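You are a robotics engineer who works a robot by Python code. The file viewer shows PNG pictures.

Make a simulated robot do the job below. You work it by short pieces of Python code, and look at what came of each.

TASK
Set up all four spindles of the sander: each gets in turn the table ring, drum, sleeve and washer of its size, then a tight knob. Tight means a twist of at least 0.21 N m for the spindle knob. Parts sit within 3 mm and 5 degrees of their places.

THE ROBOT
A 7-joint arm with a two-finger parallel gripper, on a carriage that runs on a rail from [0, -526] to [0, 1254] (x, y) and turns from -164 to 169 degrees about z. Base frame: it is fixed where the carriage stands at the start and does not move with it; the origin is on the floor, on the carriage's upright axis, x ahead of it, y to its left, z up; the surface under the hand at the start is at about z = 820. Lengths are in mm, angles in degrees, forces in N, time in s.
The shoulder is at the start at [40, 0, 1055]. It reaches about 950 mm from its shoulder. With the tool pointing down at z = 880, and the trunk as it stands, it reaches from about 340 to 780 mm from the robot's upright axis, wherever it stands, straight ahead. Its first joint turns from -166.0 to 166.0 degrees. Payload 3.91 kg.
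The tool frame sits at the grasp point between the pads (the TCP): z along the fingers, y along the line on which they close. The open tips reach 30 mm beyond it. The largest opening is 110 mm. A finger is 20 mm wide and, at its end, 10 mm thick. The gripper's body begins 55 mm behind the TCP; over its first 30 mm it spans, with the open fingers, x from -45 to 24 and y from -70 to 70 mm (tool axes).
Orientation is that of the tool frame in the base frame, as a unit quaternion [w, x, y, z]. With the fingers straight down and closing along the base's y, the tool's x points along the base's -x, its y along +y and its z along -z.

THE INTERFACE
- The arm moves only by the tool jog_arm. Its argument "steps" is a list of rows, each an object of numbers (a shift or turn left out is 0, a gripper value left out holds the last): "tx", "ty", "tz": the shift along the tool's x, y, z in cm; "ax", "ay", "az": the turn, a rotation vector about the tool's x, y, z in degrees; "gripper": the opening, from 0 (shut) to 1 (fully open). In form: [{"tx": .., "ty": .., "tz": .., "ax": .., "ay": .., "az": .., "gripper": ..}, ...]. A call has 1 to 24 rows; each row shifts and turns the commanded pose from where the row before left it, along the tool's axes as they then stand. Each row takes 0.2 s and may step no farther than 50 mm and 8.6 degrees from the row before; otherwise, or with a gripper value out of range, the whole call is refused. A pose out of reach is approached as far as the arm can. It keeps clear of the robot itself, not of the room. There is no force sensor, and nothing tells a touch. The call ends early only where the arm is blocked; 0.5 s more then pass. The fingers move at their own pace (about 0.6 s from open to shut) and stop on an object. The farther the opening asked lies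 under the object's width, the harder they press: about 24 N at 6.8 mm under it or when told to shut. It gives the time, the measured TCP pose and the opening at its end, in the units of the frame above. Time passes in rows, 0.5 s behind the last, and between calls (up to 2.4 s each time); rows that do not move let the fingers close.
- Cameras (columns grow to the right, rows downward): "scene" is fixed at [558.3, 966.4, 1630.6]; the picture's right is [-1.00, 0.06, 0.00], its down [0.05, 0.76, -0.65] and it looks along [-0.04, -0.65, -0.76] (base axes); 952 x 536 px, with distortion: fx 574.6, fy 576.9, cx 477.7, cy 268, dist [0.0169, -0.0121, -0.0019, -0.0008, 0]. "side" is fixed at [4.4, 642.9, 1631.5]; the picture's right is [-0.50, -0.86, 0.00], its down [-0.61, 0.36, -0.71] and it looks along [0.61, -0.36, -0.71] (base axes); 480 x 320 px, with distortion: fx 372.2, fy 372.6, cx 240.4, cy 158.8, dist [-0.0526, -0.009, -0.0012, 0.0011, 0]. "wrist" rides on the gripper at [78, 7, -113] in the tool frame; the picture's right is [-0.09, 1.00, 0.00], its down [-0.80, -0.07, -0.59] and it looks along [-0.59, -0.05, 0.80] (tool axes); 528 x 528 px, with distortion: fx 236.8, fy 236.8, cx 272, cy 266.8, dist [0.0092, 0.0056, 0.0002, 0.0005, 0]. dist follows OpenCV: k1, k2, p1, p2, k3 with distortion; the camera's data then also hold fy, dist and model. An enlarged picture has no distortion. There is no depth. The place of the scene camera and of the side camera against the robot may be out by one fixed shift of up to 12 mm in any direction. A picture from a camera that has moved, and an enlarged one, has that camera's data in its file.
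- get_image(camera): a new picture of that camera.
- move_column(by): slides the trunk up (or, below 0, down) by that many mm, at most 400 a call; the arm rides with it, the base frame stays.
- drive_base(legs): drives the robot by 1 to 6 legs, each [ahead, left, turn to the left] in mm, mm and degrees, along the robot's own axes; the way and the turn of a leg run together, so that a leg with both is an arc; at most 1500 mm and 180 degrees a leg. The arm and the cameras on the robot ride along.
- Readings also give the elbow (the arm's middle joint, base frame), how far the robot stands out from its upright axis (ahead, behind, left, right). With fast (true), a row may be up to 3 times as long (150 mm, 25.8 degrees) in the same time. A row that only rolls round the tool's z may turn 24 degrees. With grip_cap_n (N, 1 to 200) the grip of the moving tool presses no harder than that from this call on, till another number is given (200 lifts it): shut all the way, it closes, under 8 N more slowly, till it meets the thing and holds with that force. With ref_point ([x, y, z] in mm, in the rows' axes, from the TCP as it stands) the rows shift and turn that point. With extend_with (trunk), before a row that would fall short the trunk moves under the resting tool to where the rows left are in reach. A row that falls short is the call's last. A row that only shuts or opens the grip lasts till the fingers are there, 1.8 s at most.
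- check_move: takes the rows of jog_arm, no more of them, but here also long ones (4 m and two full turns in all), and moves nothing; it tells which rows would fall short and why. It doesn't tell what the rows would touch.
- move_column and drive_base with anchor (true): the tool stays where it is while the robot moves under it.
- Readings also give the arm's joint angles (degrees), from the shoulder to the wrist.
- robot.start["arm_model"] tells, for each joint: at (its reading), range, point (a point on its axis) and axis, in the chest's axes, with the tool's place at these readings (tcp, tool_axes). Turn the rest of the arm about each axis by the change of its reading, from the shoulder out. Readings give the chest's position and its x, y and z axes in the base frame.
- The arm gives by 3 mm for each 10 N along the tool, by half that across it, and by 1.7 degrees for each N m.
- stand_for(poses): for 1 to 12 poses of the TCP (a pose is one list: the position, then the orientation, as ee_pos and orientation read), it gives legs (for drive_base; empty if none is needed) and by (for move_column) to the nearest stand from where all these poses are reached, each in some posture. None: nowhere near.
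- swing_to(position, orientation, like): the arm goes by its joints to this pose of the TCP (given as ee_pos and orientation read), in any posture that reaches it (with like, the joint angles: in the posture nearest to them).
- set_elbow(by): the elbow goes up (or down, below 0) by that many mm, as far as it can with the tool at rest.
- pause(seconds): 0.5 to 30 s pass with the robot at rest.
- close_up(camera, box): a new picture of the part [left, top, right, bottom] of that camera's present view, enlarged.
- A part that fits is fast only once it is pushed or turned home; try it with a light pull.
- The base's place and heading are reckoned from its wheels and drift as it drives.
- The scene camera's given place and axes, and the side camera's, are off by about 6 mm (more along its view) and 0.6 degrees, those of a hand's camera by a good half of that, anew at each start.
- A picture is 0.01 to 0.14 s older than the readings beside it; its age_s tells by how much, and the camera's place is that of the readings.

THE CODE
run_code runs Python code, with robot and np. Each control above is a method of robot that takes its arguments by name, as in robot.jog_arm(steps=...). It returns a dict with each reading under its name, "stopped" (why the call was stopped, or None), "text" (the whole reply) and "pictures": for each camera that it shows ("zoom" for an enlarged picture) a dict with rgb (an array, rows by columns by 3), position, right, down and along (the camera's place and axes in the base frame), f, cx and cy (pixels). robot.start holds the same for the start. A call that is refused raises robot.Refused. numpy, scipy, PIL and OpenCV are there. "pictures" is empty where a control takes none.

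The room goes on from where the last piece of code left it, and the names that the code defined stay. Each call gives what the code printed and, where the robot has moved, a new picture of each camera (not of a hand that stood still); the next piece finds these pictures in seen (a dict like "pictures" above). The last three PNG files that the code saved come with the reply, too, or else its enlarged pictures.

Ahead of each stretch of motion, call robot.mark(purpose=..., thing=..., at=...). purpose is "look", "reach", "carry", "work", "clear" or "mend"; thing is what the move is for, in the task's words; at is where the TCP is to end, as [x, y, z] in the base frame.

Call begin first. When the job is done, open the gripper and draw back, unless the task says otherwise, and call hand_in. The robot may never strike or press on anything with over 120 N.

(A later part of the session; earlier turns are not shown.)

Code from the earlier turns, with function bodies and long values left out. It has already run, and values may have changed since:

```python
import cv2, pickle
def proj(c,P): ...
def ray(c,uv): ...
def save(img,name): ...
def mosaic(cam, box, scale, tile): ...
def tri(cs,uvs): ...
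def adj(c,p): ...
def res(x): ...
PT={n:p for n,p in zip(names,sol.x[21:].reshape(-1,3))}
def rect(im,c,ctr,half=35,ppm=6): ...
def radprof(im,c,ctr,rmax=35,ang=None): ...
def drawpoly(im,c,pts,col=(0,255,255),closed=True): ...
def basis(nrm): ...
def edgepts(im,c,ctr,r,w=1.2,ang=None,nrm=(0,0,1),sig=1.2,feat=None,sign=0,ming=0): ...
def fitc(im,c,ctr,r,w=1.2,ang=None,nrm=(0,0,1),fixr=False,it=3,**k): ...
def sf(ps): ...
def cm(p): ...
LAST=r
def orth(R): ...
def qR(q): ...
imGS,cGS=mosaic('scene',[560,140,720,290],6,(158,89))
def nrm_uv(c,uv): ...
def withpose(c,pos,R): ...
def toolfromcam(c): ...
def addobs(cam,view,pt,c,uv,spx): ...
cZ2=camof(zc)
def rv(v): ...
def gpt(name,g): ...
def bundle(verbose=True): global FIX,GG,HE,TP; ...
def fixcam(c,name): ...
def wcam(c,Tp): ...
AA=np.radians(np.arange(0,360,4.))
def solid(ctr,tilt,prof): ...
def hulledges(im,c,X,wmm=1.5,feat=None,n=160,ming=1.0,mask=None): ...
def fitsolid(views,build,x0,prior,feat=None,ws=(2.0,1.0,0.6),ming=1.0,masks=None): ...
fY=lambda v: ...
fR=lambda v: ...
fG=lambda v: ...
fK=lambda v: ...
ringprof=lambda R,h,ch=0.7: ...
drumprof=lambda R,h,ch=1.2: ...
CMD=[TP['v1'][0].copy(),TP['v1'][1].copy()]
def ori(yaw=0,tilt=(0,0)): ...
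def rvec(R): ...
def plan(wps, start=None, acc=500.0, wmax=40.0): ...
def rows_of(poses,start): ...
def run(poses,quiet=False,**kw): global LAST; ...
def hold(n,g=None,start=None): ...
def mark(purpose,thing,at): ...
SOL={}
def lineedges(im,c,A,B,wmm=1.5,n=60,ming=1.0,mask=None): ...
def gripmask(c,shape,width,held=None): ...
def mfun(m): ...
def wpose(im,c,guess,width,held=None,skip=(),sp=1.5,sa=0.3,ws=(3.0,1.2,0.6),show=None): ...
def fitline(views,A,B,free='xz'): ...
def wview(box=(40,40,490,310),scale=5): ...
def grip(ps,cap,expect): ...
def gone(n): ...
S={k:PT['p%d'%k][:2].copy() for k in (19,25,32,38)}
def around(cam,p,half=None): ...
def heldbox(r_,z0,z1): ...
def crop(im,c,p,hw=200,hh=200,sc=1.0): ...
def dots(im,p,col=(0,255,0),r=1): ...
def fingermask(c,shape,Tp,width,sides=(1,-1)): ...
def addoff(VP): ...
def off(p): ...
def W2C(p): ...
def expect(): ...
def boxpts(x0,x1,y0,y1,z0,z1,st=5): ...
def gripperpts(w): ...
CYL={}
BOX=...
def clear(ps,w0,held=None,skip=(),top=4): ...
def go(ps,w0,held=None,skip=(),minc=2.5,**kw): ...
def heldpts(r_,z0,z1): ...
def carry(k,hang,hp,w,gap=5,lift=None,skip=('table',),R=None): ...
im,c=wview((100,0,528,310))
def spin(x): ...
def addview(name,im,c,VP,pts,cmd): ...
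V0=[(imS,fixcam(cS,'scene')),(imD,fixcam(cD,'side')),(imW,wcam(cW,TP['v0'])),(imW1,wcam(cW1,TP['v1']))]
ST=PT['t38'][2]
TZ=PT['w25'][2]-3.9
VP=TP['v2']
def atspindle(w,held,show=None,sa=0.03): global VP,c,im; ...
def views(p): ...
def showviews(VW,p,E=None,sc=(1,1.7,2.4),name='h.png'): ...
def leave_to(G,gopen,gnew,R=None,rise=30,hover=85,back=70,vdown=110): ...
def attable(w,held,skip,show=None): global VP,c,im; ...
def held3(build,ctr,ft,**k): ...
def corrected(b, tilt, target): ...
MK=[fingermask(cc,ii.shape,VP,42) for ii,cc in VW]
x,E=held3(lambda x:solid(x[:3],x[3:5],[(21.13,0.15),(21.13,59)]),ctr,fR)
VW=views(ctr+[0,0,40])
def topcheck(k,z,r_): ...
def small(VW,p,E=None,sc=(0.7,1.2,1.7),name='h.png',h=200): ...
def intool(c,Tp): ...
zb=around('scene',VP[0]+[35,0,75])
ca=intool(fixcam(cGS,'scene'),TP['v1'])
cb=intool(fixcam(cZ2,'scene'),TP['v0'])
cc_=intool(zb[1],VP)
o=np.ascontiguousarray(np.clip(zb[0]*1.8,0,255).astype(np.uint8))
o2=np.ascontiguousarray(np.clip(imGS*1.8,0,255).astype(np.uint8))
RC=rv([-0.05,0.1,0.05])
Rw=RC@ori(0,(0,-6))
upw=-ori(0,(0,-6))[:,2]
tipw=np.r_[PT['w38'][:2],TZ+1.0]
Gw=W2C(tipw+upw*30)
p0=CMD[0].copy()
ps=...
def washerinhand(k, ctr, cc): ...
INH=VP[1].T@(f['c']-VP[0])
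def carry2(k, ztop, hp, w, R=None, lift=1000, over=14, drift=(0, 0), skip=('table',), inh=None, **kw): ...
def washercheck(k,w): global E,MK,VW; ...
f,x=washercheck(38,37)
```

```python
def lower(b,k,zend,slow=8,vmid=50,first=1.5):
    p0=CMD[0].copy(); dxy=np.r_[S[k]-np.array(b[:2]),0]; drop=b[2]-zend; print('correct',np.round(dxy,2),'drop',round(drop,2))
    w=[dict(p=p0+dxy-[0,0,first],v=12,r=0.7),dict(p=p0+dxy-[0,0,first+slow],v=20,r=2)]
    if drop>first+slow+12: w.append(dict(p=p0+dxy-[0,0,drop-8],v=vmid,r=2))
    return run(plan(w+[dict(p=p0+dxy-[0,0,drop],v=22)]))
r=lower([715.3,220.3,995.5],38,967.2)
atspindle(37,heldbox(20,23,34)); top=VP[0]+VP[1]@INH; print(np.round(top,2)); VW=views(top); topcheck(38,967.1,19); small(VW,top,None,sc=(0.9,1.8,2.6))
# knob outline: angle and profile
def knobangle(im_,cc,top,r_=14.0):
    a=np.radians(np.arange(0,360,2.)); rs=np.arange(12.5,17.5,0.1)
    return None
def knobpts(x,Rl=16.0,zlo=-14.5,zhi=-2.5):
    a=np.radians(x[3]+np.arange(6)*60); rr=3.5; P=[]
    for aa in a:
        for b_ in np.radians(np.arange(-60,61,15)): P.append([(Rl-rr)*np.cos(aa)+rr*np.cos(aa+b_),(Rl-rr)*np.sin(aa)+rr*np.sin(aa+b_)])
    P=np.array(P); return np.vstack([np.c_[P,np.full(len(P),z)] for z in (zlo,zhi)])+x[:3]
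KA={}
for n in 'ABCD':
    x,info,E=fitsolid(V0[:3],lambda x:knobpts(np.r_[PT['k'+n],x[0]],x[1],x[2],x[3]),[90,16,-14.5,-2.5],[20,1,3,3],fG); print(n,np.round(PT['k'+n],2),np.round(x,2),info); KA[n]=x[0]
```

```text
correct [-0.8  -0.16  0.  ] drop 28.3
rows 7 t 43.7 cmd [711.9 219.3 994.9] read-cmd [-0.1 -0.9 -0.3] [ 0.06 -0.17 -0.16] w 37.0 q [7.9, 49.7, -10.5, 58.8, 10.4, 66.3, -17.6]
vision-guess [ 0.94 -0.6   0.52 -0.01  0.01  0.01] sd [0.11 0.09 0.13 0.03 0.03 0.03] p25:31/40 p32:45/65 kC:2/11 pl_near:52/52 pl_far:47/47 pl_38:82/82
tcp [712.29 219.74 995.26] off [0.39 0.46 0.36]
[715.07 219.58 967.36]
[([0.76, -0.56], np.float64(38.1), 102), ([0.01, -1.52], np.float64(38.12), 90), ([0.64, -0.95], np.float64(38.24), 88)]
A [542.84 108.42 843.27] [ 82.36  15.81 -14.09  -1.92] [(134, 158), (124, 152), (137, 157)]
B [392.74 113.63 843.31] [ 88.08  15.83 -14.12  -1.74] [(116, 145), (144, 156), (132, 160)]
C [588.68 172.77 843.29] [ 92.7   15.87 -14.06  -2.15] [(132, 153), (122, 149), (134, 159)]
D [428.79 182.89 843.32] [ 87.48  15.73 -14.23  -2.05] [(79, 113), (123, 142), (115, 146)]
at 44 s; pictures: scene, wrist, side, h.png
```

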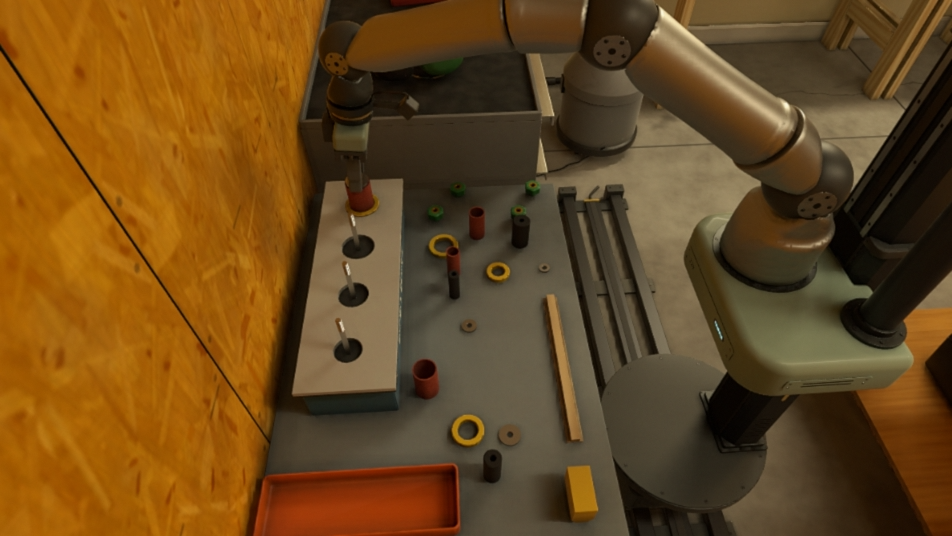

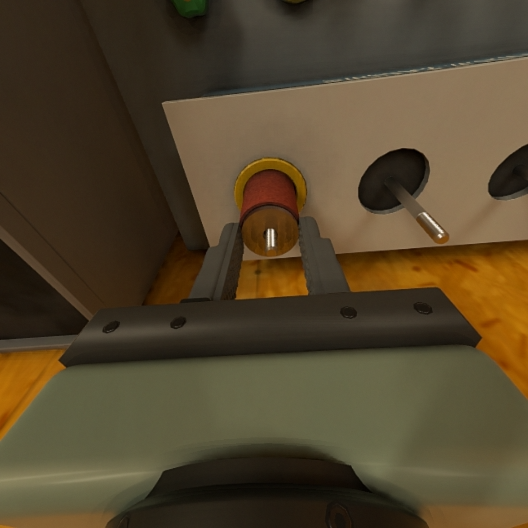

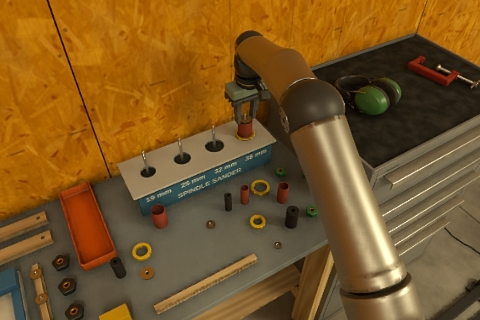

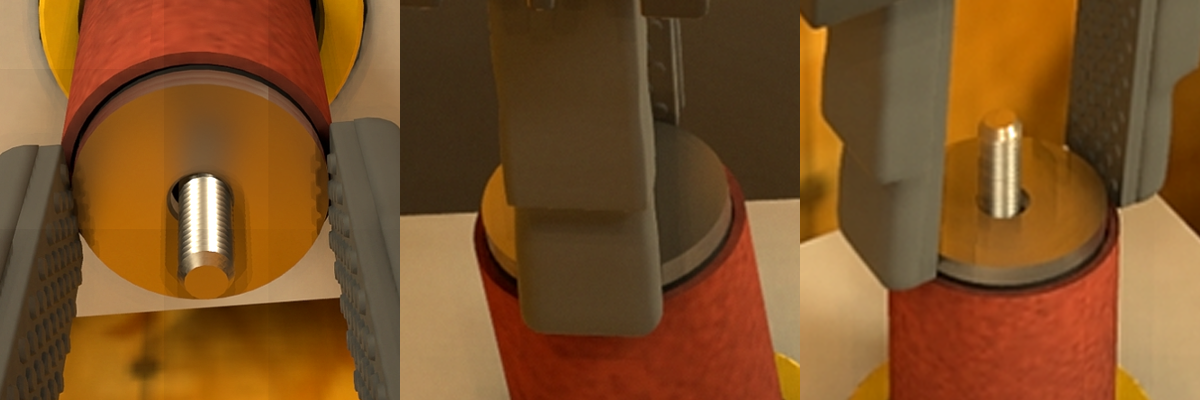

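```python
CYL['D38']=(*S[38],21.1,967.3)
SOL['r32']=(SOL['r32'][0],None)
yawk=KA['C']-60; Rk=RC@ori(yawk)
tipk=PT['kC']-[0,0,13]; Gk=W2C(tipk+[0,0,30])
p0=CMD[0].copy()
ps=hold(2,50)+plan([dict(p=p0+[0,0,34],v=120,r=15),dict(p=p0+[-70,-10,40],r=40),dict(p=Gk+[0,0,115],g=44,R=Rk,r=45),dict(p=Gk,v=110)])
assert clear(ps,38,skip=('table','D38'))>2.5
mark('reach','spindle knob',Gk)
r=run(ps)
attable(44,None,())
f=fitc(im,wcam(c,VP),PT['kC'],8.05); print('knob',np.round(f['c'],2),2*f['r'],f['inl'],'in tool',np.round(VP[1].T@(f['c']-VP[0]),2))
save(cv2.resize(np.clip(im[600:1350,700:1650]*1.4,0,255).astype(np.uint8),None,fx=0.55,fy=0.55,interpolation=cv2.INTER_AREA),'h.png')
```

```text
clear: [('kC', 5.9), ('sander', 12.2), ('r32', 19.5), ('s38', 20.8)]
rows 16 t 47.5 cmd [588.9 171.2 860.2] read-cmd [-1.3 -1.  -1.1] [ 0.13  0.04 -0.12] w 43.8 q [16.5, 46.4, -4.9, 88.5, 5.0, 45.5, -55.7]
vision-guess [-0.94 -0.86 -0.38  0.02  0.02 -0.02] sd [0.05 0.06 0.11 0.04 0.04 0.03] sl19:24/26 sl25:60/60 r32:45/46 sl25:52/53 kA:80/80 kC:80/80
tcp [587.74 171.91 859.91] off [-1.14  0.73 -0.28  0.08  0.01 -0.02]
knob [588.73 172.9  843.29] 16.02853312648412 120 in tool [-1.39  0.27 16.62]
at 48 s; pictures: scene, wrist, side, h.png
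```

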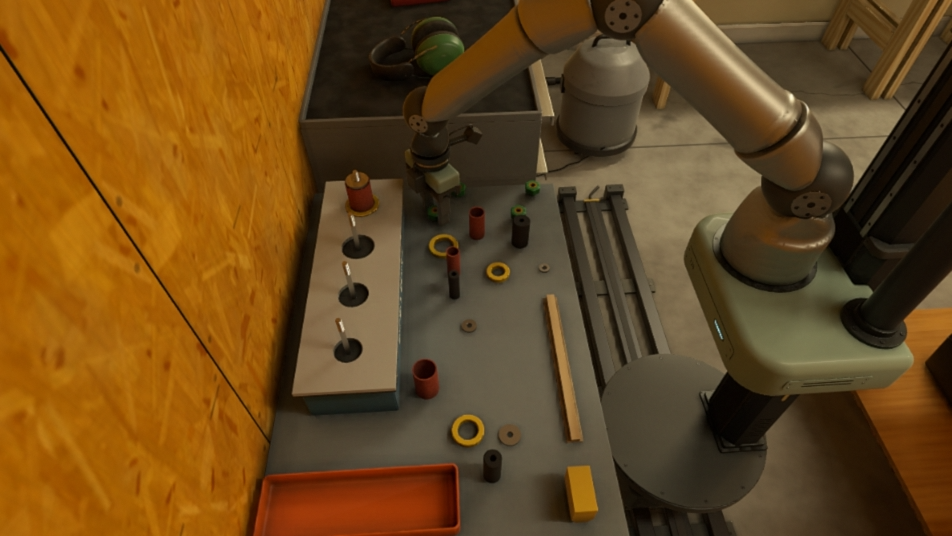

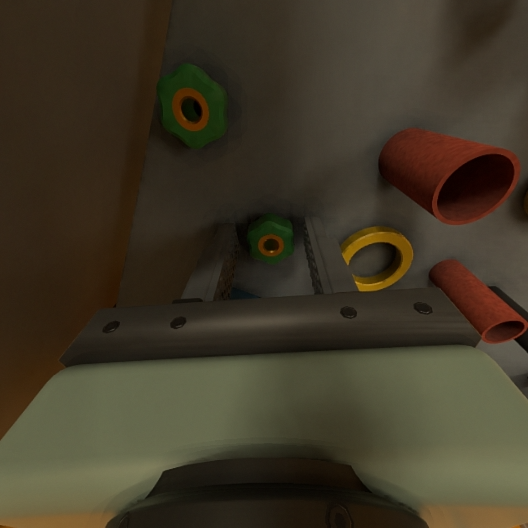

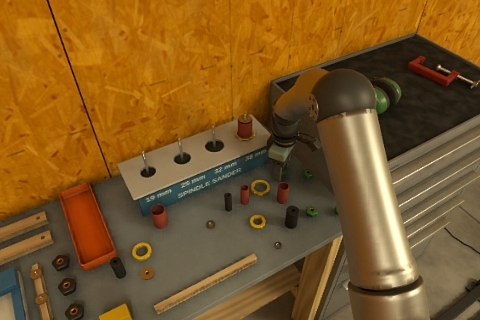

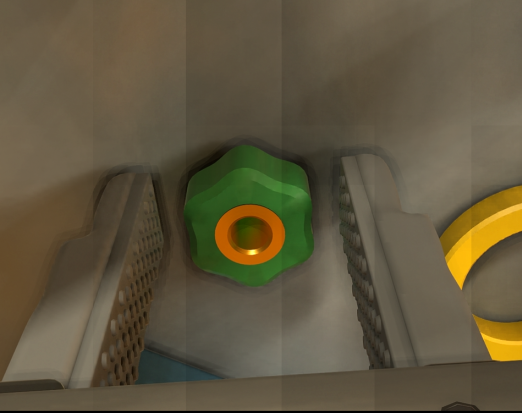

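```python
r=grip(plan([dict(p=CMD[0]+np.r_[(f['c']-VP[0])[:2],0],v=15)]),200,28.6)
attable(27,heldbox(17,14,41),('kC',))
f=fitc(im,wcam(c,VP),PT['kC'],8.05); INH=VP[1].T@(f['c']-VP[0]); print('knob top in tool',np.round(INH,2),2*f['r'],f['inl'])
gone('kC'); CYL.pop('kC')
KH=PT['kC'][2]-TZ; print(KH)
YAW=140.
mark('carry','spindle knob',[*S[38],1020])
p0=CMD[0].copy(); Rn=RC@ori(YAW); tgt=W2C(np.r_[S[38],ST+4+KH]-Rn@INH)
ps=plan([dict(p=p0+[0,0,30],v=100,r=15),dict(p=[p0[0]+5,p0[1]+5,1000],R=RC@ori(yawk+45),r=50),dict(p=tgt+[-45,-15,22],R=RC@ori(YAW-25),r=30),dict(p=tgt+[0,0,16],R=Rn,r=12),dict(p=tgt,v=60)],wmax=42)
print(robot.check_move(steps=rows_of(ps,CMD))['text'])
r=go(ps,28,heldpts(16,17,40),skip=('table',))
def knobcheck(k,w=27,fixed=True,show=True,ztop=None):
    global VW,MK,E,im,c,VP
    im,c=wview((20,0,528,310)); VP=wpose(im,c,expect(),w,held=heldbox(17,14,41),sa=0.03)
    top=VP[0]+VP[1]@INH
    f=fitc(im,wcam(c,VP),top,8.05,w=1.2); print('tcp',np.round(VP[0],2),'off',np.round(VP[0]-CMD[0],2),'top',np.round(f['c'],2),round(2*f['r'],2),f['inl'])
    if fixed:
        VW=views(top); small(VW,top-[0,0,12],None,sc=(0.9,1.8,2.6))
    return f
f=knobcheck(38); print(r['text'])
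```

```text
rows 3 t 48.7 cmd [589.9 172.2 860.2] read-cmd [-0.4  0.7 -2. ] [ 0.13  0.04 -0.12] w 30.0 q [16.4, 46.5, -4.9, 88.4, 5.0, 45.5, -55.5]
vision-guess [ 0.28  0.07  0.19  0.01 -0.   -0.  ] sd [0.05 0.07 0.12 0.04 0.04 0.03] sl19:27/27 sl25:59/59 r32:64/67 sl25:50/51 kA:80/80
tcp [589.08 173.03 860.13] off [-0.79  0.87 -0.06  0.09  0.   -0.02]
knob top in tool [ 0.25 -0.07 16.84] 16.03629416254084 120
22.923024541210907
every row is in reach
clear: [('s38', 3.8), ('sander', 14.1), ('D38', 23.5), ('r32', 26.7)]
rows 17 t 52.6 cmd [ 714.9  219.4 1031. ] read-cmd [ 0.1 -1.  -1.4] [ 0.09  0.01 -0.4 ] w 30.0 q [19.5, 54.9, 18.5, 44.4, -15.0, 82.7, -146.0]
vision-guess [-0.18 -0.02 -0.53  0.01  0.05 -0.09] sd [0.07 0.07 0.11 0.02 0.02 0.01] dr19:22/22 sl19:20/20 sl25:56/69 r32:25/31 sl25:65/65 p25:48/50 p32:28/39 kA:78/80 kB:73/80 kD:57/57 pl_near:23/23 pl_far:87/87 pl_38:100/100
tcp [ 714.11  220.24 1030.28] off [-0.77  0.81 -0.76] top [ 714.29  220.11 1013.44] 16.04 120
t: 52.6
ee_pos: [715.0, 218.4, 1029.6]
orientation: [0.0, 0.939, -0.345, -0.001]
gripper_width: 30.0
joint angles: [19.5, 54.9, 18.5, 44.4, -15.0, 82.7, -146.0]
elbow: [357.9, 265.0, 1247.9]
joints allow a turn about the tool's z of: [340.0, -30.0]
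trunk travel left (down, up): [-500.0, 90.0]
robot x, y, heading: [0.4, 367.5, 0.9]
stands out: [794.0, 209.0, 1101.0, 1101.0]
chest position: [0.8, 364.0, 1054.8]
chest axes: [[1.0, 0.0063, 0.0001], [-0.0063, 1.0, 0.0], [-0.0001, 0.0, 1.0]]
at 53 s; pictures: scene, wrist, side, h.png
```

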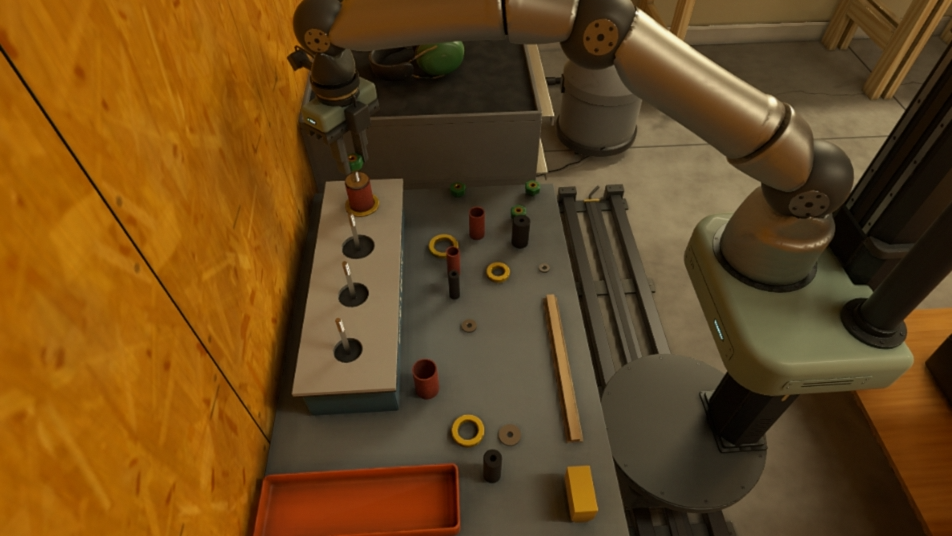

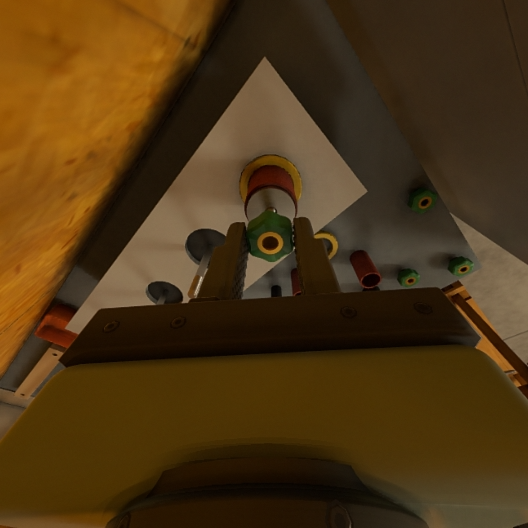

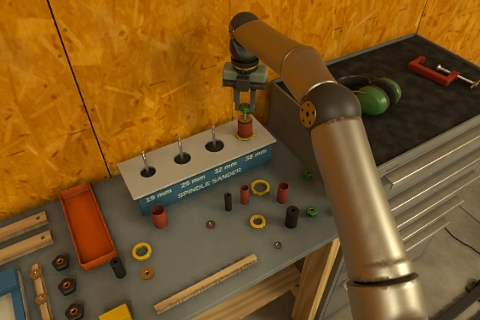

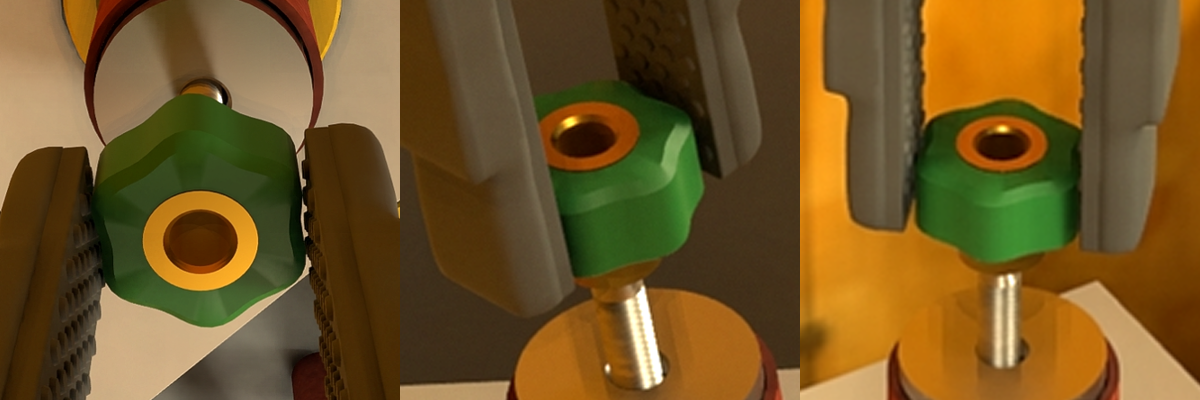

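```python
addoff(VP)
r=run(plan([dict(p=CMD[0]+[0.2,0,-8],v=12)]))
f=knobcheck(38,30)
```

```text
rows 4 t 53.6 cmd [ 715.1  219.4 1023. ] read-cmd [-1.3 -0.9 -1.1] [ 0.17  0.22 -0.4 ] w 30.0 q [19.6, 55.0, 18.4, 45.2, -15.1, 81.7, -145.8]
vision-guess [-0.2  -0.17  0.82  0.02  0.05 -0.15] sd [0.07 0.07 0.11 0.02 0.02 0.01] dr19:16/16 sl19:19/20 sl25:58/63 r32:27/27 sl25:49/49 p25:35/43 p32:26/37 kA:79/80 kB:64/80 kD:39/39 pl_near:25/25 pl_far:79/84 pl_38:100/100
tcp [ 714.25  220.12 1023.53] off [-0.83  0.7   0.49] top [ 714.43  220.   1006.69] 16.04 120
at 54 s; pictures: scene, wrist, side, h.png
```

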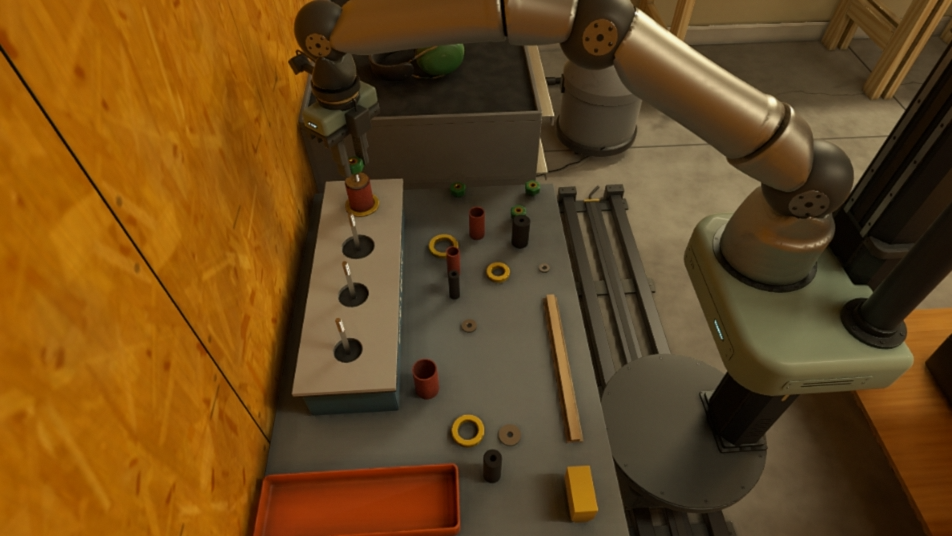

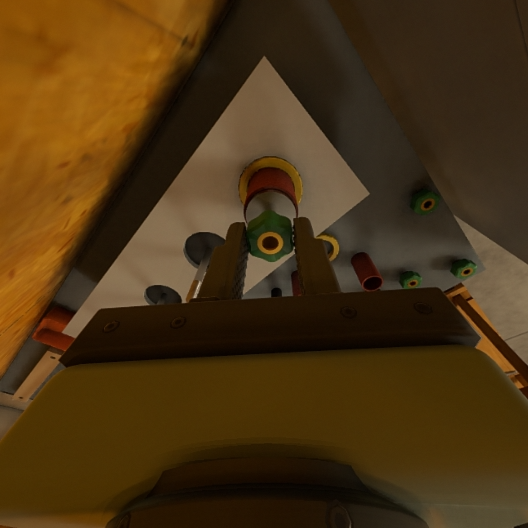

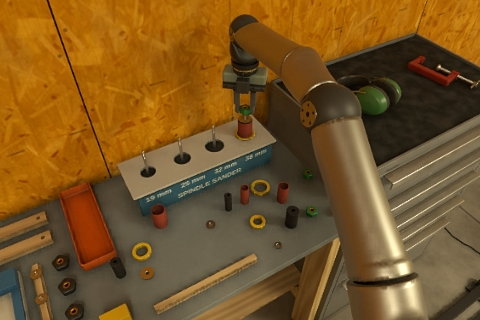

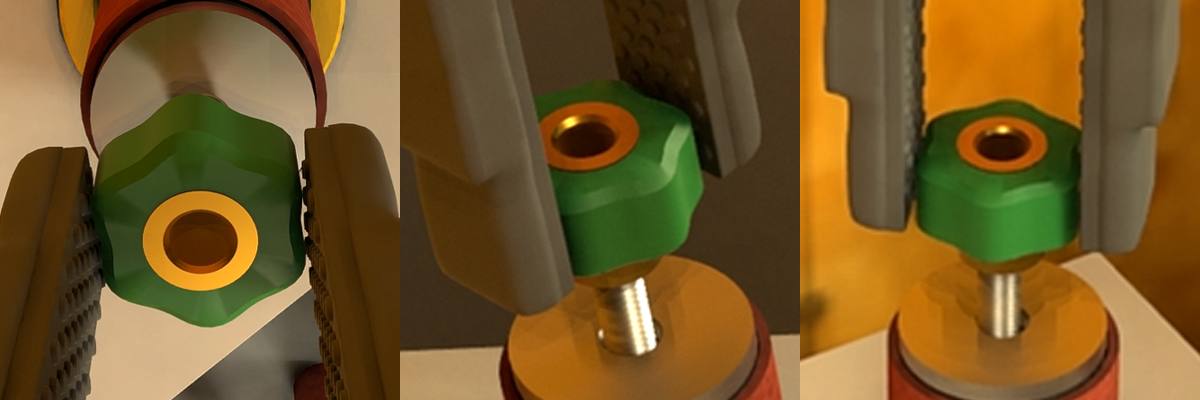

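```python
r=run(plan([dict(p=CMD[0]+[0,0,-4],v=12)]))
f=knobcheck(38,30,fixed=False); save(np.zeros((8,8,3)),'h.png')
```

```text
rows 2 t 54.2 cmd [ 715.1  219.4 1019. ] read-cmd [ 0.9 -0.9 -1.6] [ 0.24  0.08 -0.4 ] w 30.0 q [19.6, 55.1, 18.4, 45.8, -15.1, 81.1, -145.8]
vision-guess [-0.24 -0.11  0.93  0.02  0.04 -0.15] sd [0.07 0.07 0.11 0.02 0.02 0.01] dr19:13/13 sl19:16/18 sl25:53/59 r32:25/26 sl25:42/42 p25:39/40 p32:31/40 kA:79/80 kB:66/80 kD:28/28 pl_near:26/26 pl_far:75/83 pl_38:100/100
tcp [ 714.2   220.2  1019.65] off [-0.88  0.78  0.61] top [ 714.39  220.08 1002.81] 16.04 120
at 54 s; pictures: scene, wrist, side, h.png
```

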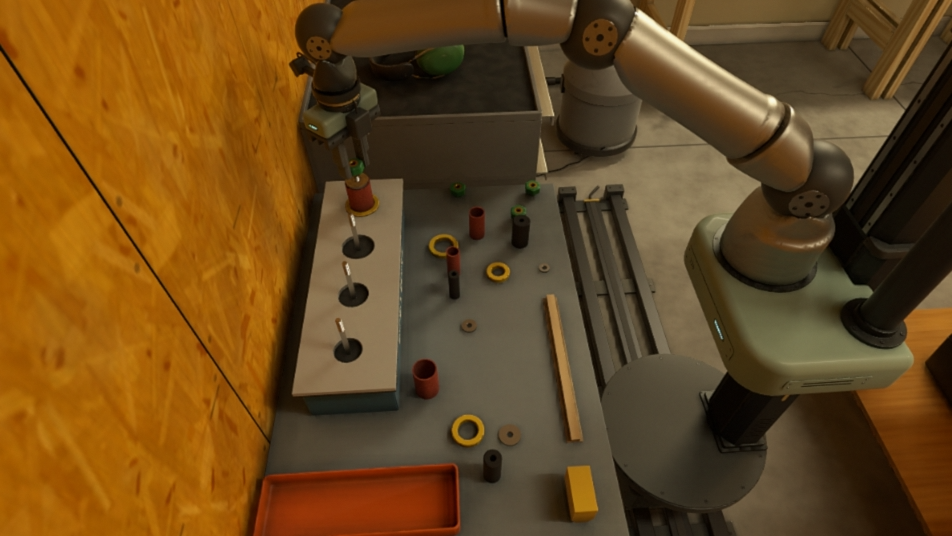

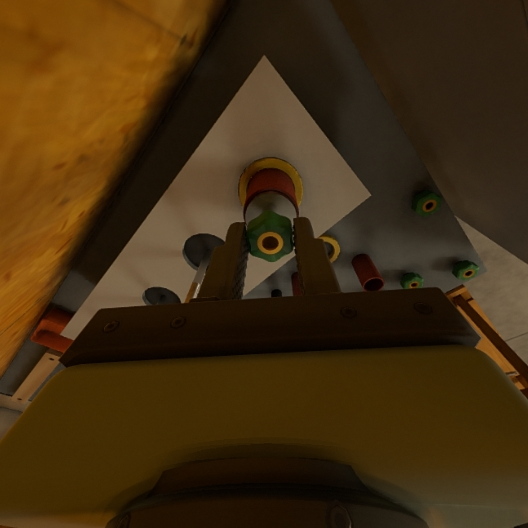

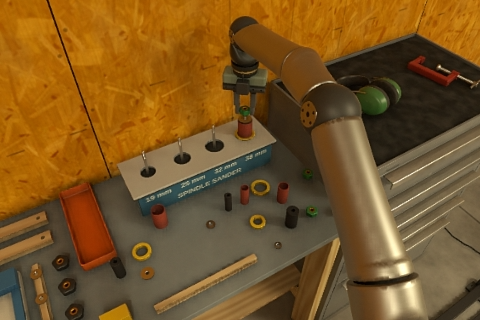

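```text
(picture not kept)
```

```python
for i in range(3):
    r=run(plan([dict(p=CMD[0]+[0,0,-4.5],v=12)]))
    f=knobcheck(38,30,fixed=False)
    if VP[0][2]-CMD[0][2]>1.4: break
VW=views(f['c']); small(VW,f['c']-[0,0,12],None,sc=(0.9,1.8,2.6))
```

```text
rows 2 t 55.0 cmd [ 715.1  219.4 1014.5] read-cmd [-0.3 -0.3 -1.1] [ 0.24  0.08 -0.4 ] w 30.0 q [19.8, 55.0, 18.4, 46.6, -15.1, 80.3, -145.7]
vision-guess [-0.74 -0.05  0.68  0.05  0.   -0.16] sd [0.08 0.08 0.11 0.02 0.02 0.02] dr19:9/9 sl19:16/17 sl25:50/57 r32:24/26 sl25:34/34 p25:36/36 p32:30/40 kA:79/80 kB:64/79 pl_near:30/30 pl_far:70/81 pl_38:100/100
tcp [ 713.7   220.28 1014.9 ] off [-1.38  0.86  0.36] top [713.9  220.17 998.06] 16.04 120
rows 2 t 55.6 cmd [ 715.1  219.4 1010. ] read-cmd [-0.1 -0.3  0.6] [ 0.34  0.04 -0.29] w 30.0 q [19.7, 55.1, 18.4, 46.9, -15.1, 79.9, -145.6]
vision-guess [-0.27  0.21  2.15  0.01  0.03 -0.13] sd [0.07 0.07 0.11 0.02 0.02 0.01] sl19:15/16 sl25:49/55 r32:25/26 sl25:30/30 p25:32/33 p32:30/40 kA:80/80 kB:71/80 pl_near:29/29 pl_far:75/80 pl_38:100/100
tcp [ 714.16  220.56 1011.87] off [-0.92  1.14  1.83] top [714.42 220.39 995.03] 16.0 120
at 56 s; pictures: scene, wrist, side, h.png
```

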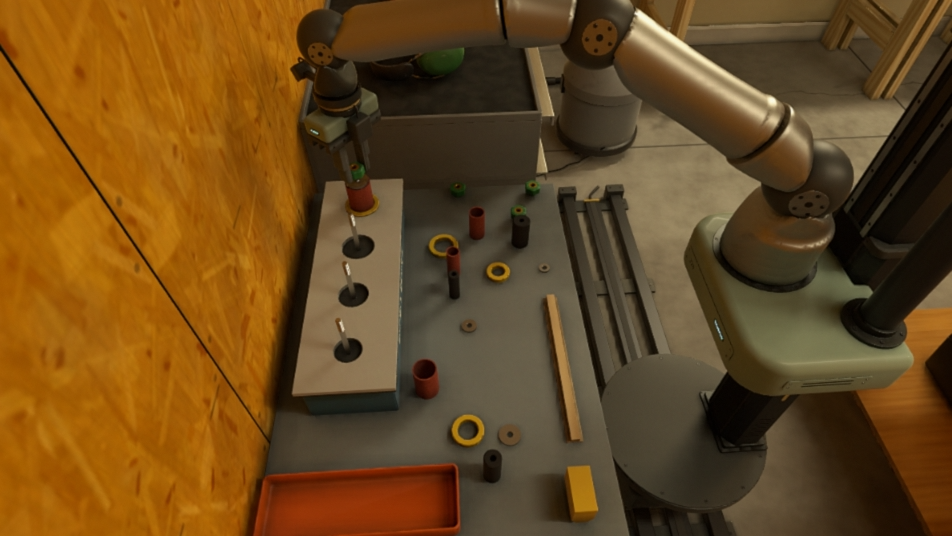

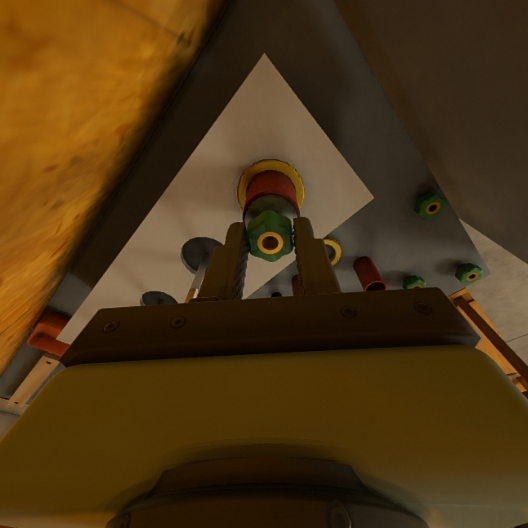

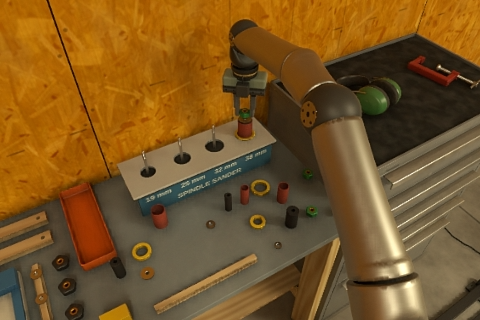

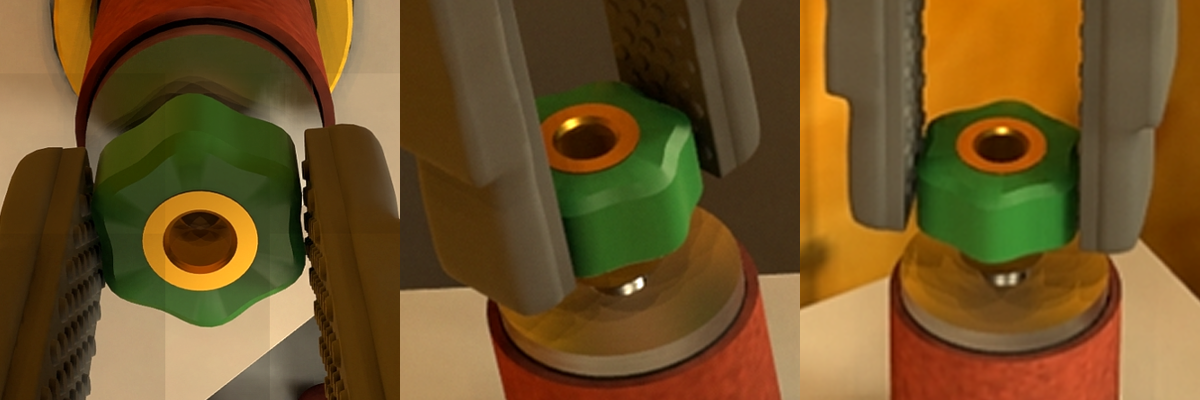

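```python
def rollrows(a,top=22.):
    n=1
    while True:
        w=np.minimum(np.minimum(np.arange(1,n+1),np.arange(n,0,-1))*0.4,1.0)
        if abs(a)*w.max()/w.sum()<=top: break
        n+=1
    return [dict(az=float(a*x/w.sum())) for x in w]
def rawrun(rows,**kw):
    global LAST,YAW
    assert len(rows)<=24
    r=robot.jog_arm(steps=rows,**kw); LAST=r
    for w in rows:
        CMD[0]=CMD[0]+CMD[1]@np.array([w.get('tx',0),w.get('ty',0),w.get('tz',0)])*10
        CMD[1]=CMD[1]@rv([w.get('ax',0),w.get('ay',0),w.get('az',0)]); YAW-=w.get('az',0)
    print('rows',len(rows),'t',r['t'],'yaw',round(YAW,1),'cmd',np.round(CMD[0],1),'read-cmd',np.round(np.array(r['ee_pos'])-CMD[0],1),np.round(rvec(qR(r['orientation'])@CMD[1].T),2),'w',r['gripper_width'],'q',r['joint angles'])
    if r['stopped']: print('STOPPED',r['stopped'],r['text']); raise RuntimeError('stopped')
    return r
def knobstate(k,w=30):
    # knob's height, the hand's lag in the turn and the knob's angle in the hand
    global im,c,VP
    im,c=wview((20,0,528,310)); VP=wpose(im,c,expect(),w,held=heldbox(17,14,41),sa=0.06)
    top=VP[0]+VP[1]@INH; cc=wcam(c,VP); f=fitc(im,cc,top,8.05,w=1.5)
    # height from the brass ring's size is weak; take it from where the ray meets the spindle's axis
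    d=ray(cc,f['uv'])[0]; t=((S[k]-cc['pos'][:2])@d[:2])/(d[:2]@d[:2]); zray=cc['pos'][2]+t*d[2]
    yw=np.degrees(np.arctan2(VP[1][1,1],VP[1][0,1]))
    mk=mfun(gripmask(c,im.shape,w-1.5)); best=None
    for a0 in (0,20,40):
        x,info,E=fitsolid([(im,cc)],lambda x:knobpts(np.r_[f['c'],x[0]],15.85,-14.1,-2.0),[yw+30+a0],[30],fG,ws=(1.5,0.8),masks=[mk])
        if best is None or info[0][0]>best[1][0][0]: best=(x,info)
    ang=(best[0][0]-yw-30+30)%60-30; lag=rvec(VP[1]@CMD[1].T)[2]
    print('  tcp',np.round(VP[0],2),'off',np.round(VP[0]-CMD[0],2),'top',np.round(f['c'],2),'d',round(2*f['r'],2),'zray',round(zray,2),'LAG',round(lag,2),'knob angle in hand',round(ang,1),best[1])
    return dict(top=f['c'],lag=lag,ang=ang,zray=zray)
knobstate(38)
mark('work','spindle knob',CMD[0])
r=rawrun(rollrows(140))
st=knobstate(38)
VW=views(st['top']); small(VW,st['top']-[0,0,12],None,sc=(0.9,1.8,2.6))
```

```text
vision-guess [-0.27  0.15  2.06  0.02  0.05 -0.15] sd [0.08 0.09 0.12 0.04 0.03 0.01] sl19:16/16 sl25:52/55 r32:25/26 sl25:30/30 p25:33/33 p32:35/40 kA:80/80 kB:80/80 pl_near:29/29 pl_far:80/80 pl_38:100/100
  tcp [ 714.17  220.51 1011.79] off [-0.92  1.08  1.75] top [714.42 220.34 994.95] d 16.0 zray 995.28 LAG -0.23 knob angle in hand -0.2 [(75, 90)]
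rows 8 t 57.6 yaw 0.0 cmd [ 715.1  219.4 1010. ] read-cmd [ 0.8 -0.4 -0.3] [ 0.05 -0.33  0.29] w 30.0 q [10.3, 54.1, -5.6, 47.2, 4.8, 78.6, -14.5]
vision-guess [-0.77  0.02  1.53  0.01  0.02  0.01] sd [0.18 0.17 0.22 0.06 0.05 0.05] r32:15/28 p25:9/15 p32:60/72 pl_near:9/16 pl_far:11/16 pl_38:27/41
  tcp [ 713.66  220.37 1011.25] off [-1.42  0.95  1.21] top [713.3  220.34 994.41] d 15.99 zray 992.38 LAG -0.08 knob angle in hand 0.5 [(48, 90)]
at 58 s; pictures: scene, wrist, side, h.png
```

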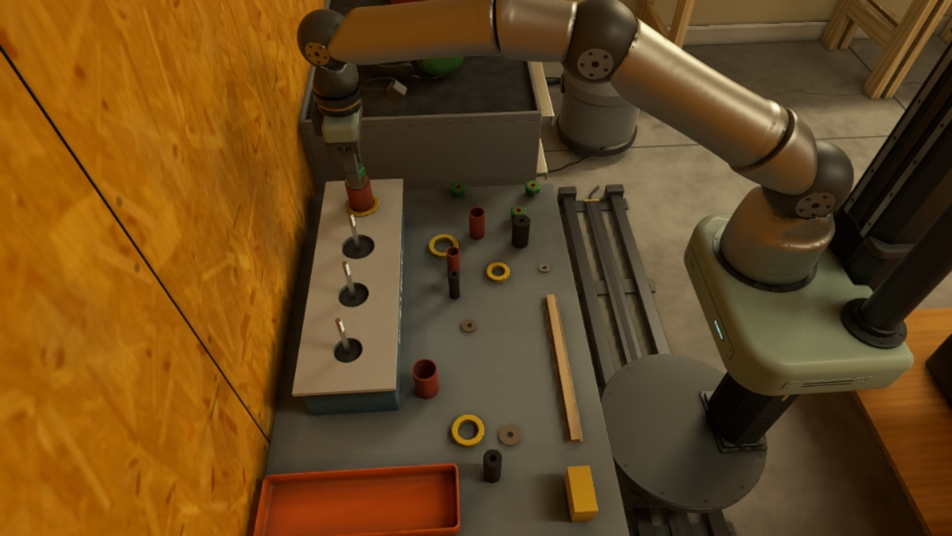

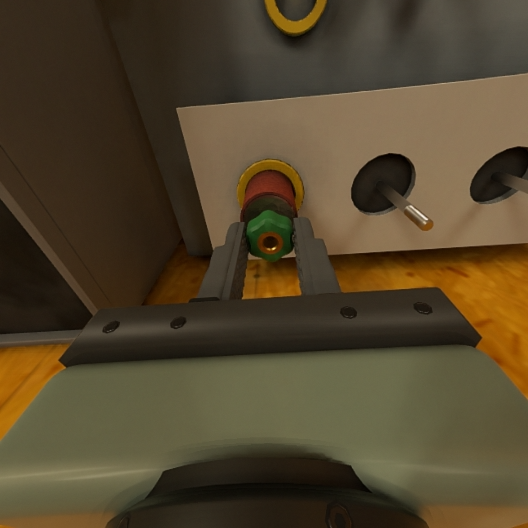

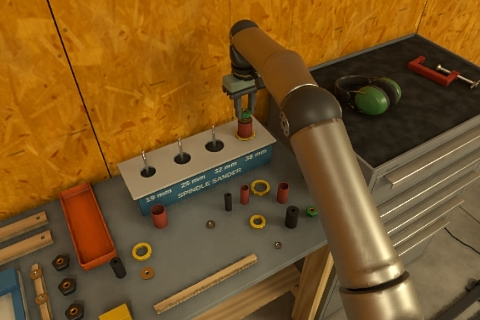

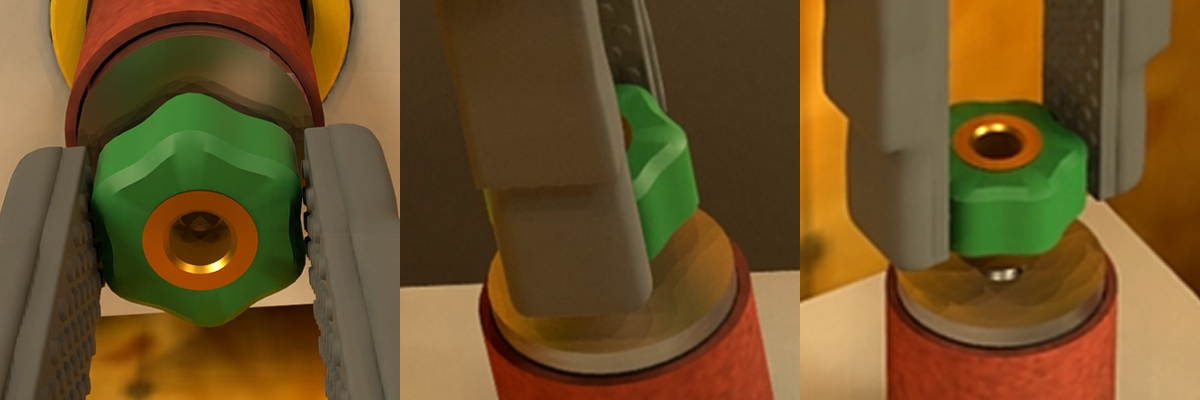

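```python
def sideheight(k,z0,cam='side'):
    ii,cc=around(cam,[*S[k],z0]); best=None
    for dz in (0,-1.5,1.5):
        f=fitc(ii,cc,[*S[k],z0+dz],8.05,w=1.0)
        if f is not None and abs(f['r']-8.05)<0.35 and (best is None or f['inl']>best['inl']): best=f
    if best is None: print('  ',cam,'no fit'); return None
    f=best; d=ray(cc,f['uv'])[0]; t=((S[k]-cc['pos'][:2])@d[:2])/(d[:2]@d[:2]); p=cc['pos']+t*d
    print('  ',cam,'knob top z',round(p[2],2),'lateral',np.round(p[:2]-S[k],2),'d',round(2*f['r'],2),f['inl']); return p[2]
sideheight(38,994.5)
VP=wpose(im,c,expect(),30,held=heldbox(17,14,41),sa=0.06,show='w.png')
print(np.round(expect()[0],2),np.round(rvec(expect()[1]@CMD[1].T),2), np.round(rvec(qR(LAST['orientation'])@CMD[1].T),2))
VP=wpose(im,c,expect(),30,held=heldbox(17,14,41),sa=0.3,ws=(4,3,2,1.2,0.6))
```

```text
side knob top z 994.87 lateral [0.02 0.04] d 15.89 110
vision-guess [-0.77  0.02  1.53  0.01  0.02  0.01] sd [0.18 0.17 0.22 0.06 0.05 0.05] r32:15/28 p25:9/15 p32:60/72 pl_near:9/16 pl_far:11/16 pl_38:27/41
[ 714.43  220.36 1009.73] [ 0.08  0.04 -0.08] [ 0.05 -0.33  0.29]
vision-guess [ 0.79 -0.18  1.49  0.11 -0.12  1.01] sd [0.16 0.24 0.19 0.09 0.07 0.03] r32:25/27 p25:59/59 p32:71/73 pl_near:58/58 pl_far:47/47 pl_38:87/87
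at 58 s; pictures: w.png
```

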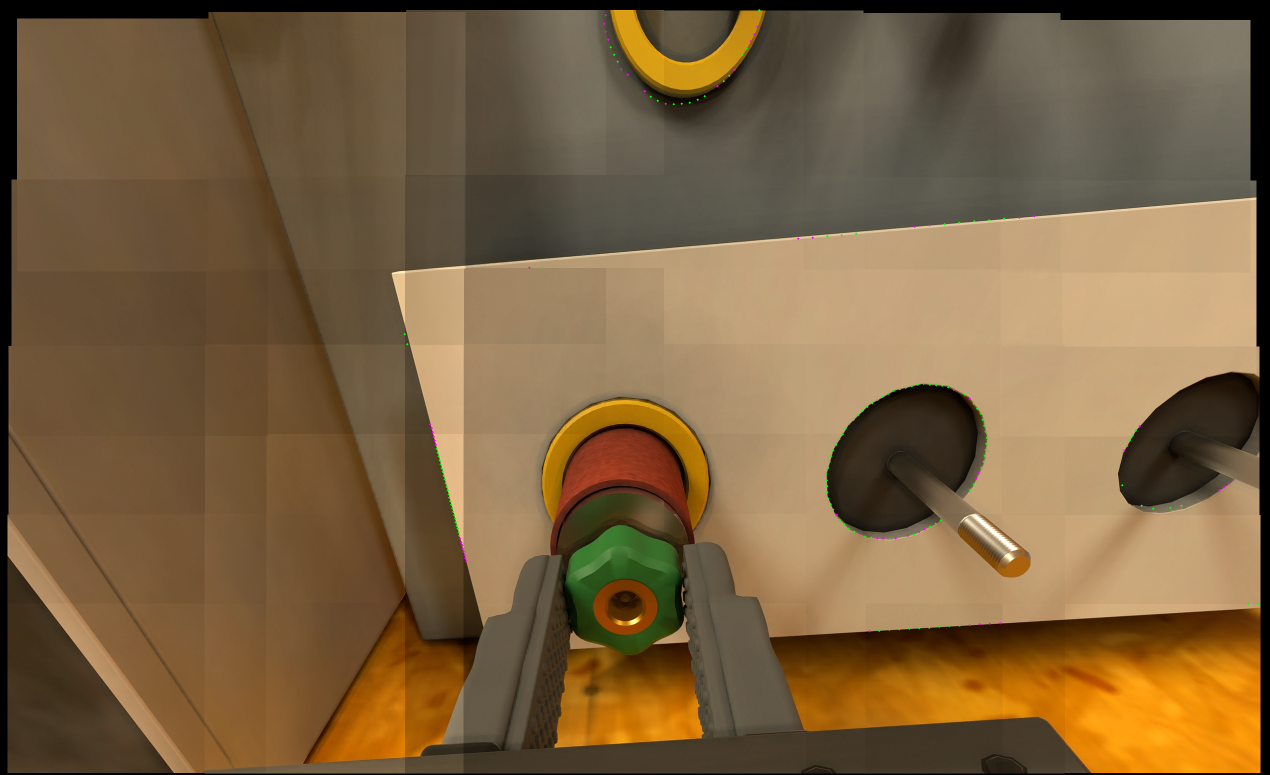

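```python
rr=robot.get_image(camera='wrist'); print(rr['text'], rr['pictures']['wrist']['age_s'])
im,c=wview((20,0,528,310)); VP=wpose(im,c,expect(),30,held=heldbox(17,14,41),sa=0.3,ws=(4,3,2,1.2,0.6)); print(np.round(VP[0]-CMD[0],2),np.round(rvec(VP[1]@CMD[1].T),2))
sideheight(38,994.5); save(np.zeros((8,8,3)),'h.png')
```

```text
taken 0.105
vision-guess [ 0.8  -0.18  1.48  0.11 -0.12  1.01] sd [0.16 0.24 0.19 0.09 0.07 0.03] r32:25/28 p25:59/59 p32:72/74 pl_near:58/58 pl_far:47/47 pl_38:87/87
[0.14 0.75 1.17] [ 0.19 -0.09  0.92]
   side knob top z 994.87 lateral [0.02 0.03] d 15.88 108
at 58 s; pictures: h.png
```

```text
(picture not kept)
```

```python
def wpose2(w,held,box=(20,0,528,310),skip=()):
    global im,c,VP
    im,c=wview(box); g=expect()
    import io,contextlib
    with contextlib.redirect_stdout(io.StringIO()): V1=wpose(im,c,g,w,held=held,sa=0.4,ws=(4,3,2,1.2),skip=skip)
    g2=(V1[0],rv([0,0,rvec(V1[1]@g[1].T)[2]])@g[1])
    VP=wpose(im,c,g2,w,held=held,sa=0.08,ws=(1.2,0.6),skip=skip); return VP
def knobstate(k,w=30):
    wpose2(w,heldbox(17,14,41))
    top=VP[0]+VP[1]@INH; cc=wcam(c,VP); f=fitc(im,cc,top,8.05,w=1.5)
    yw=np.degrees(np.arctan2(VP[1][1,1],VP[1][0,1]))
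    mk=mfun(gripmask(c,im.shape,w-1.5)); best=None
    for a0 in (0,20,40):
        x,info,E=fitsolid([(im,cc)],lambda x:knobpts(np.r_[f['c'],x[0]],15.85,-14.1,-2.0),[yw+30+a0],[30],fG,ws=(1.5,0.8),masks=[mk])
        if best is None or info[0][0]>best[1][0][0]: best=(x,info)
    ang=(best[0][0]-yw-30+30)%60-30; lag=rvec(VP[1]@CMD[1].T)[2]
    print('  tcp',np.round(VP[0],2),'off',np.round(VP[0]-CMD[0],2),'top',np.round(f['c'],2),'d',round(2*f['r'],2),'LAG',round(lag,2),'knob angle in hand',round(ang,1),best[1])
    zs=sideheight(k,top[2])
    return dict(top=f['c'],lag=lag,ang=ang,zs=zs)
r=rawrun(rollrows(160))
st=knobstate(38); sideheight(38,st['top'][2],'scene')
VW=views(st['top']); small(VW,st['top']-[0,0,12],None,sc=(0.9,1.8,2.6))
```

```text
rows 9 t 59.7 yaw -160.0 cmd [ 715.1  219.4 1010. ] read-cmd [-1.5  0.4 -0.7] [ 0.05 -0.1  -0.24] w 30.0 q [-0.5, 57.4, -34.2, 47.3, 28.6, 81.6, 136.4]
vision-guess [ 0.02 -0.02 -0.05 -0.06 -0.18 -0.  ] sd [0.09 0.11 0.11 0.03 0.03 0.02] r19:32/39 dr19:78/79 sl19:74/80 sl19:80/80 w25:80/80 p25:30/35 p32:55/72 strip_a:25/25 strip_b:8/8 pl_near:44/44 pl_far:56/56 pl_38:69/69
  tcp [ 713.94  220.01 1010.56] off [-1.15  0.58  0.52] top [714.21 220.16 993.72] d 15.99 LAG 0.48 knob angle in hand -0.5 [(67, 91)]
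   side knob top z 994.3 lateral [-0.04 -0.06] d 15.69 97
   scene knob top z 994.45 lateral [0.15 0.03] d 16.1 62
at 60 s; pictures: scene, wrist, side, h.png
```

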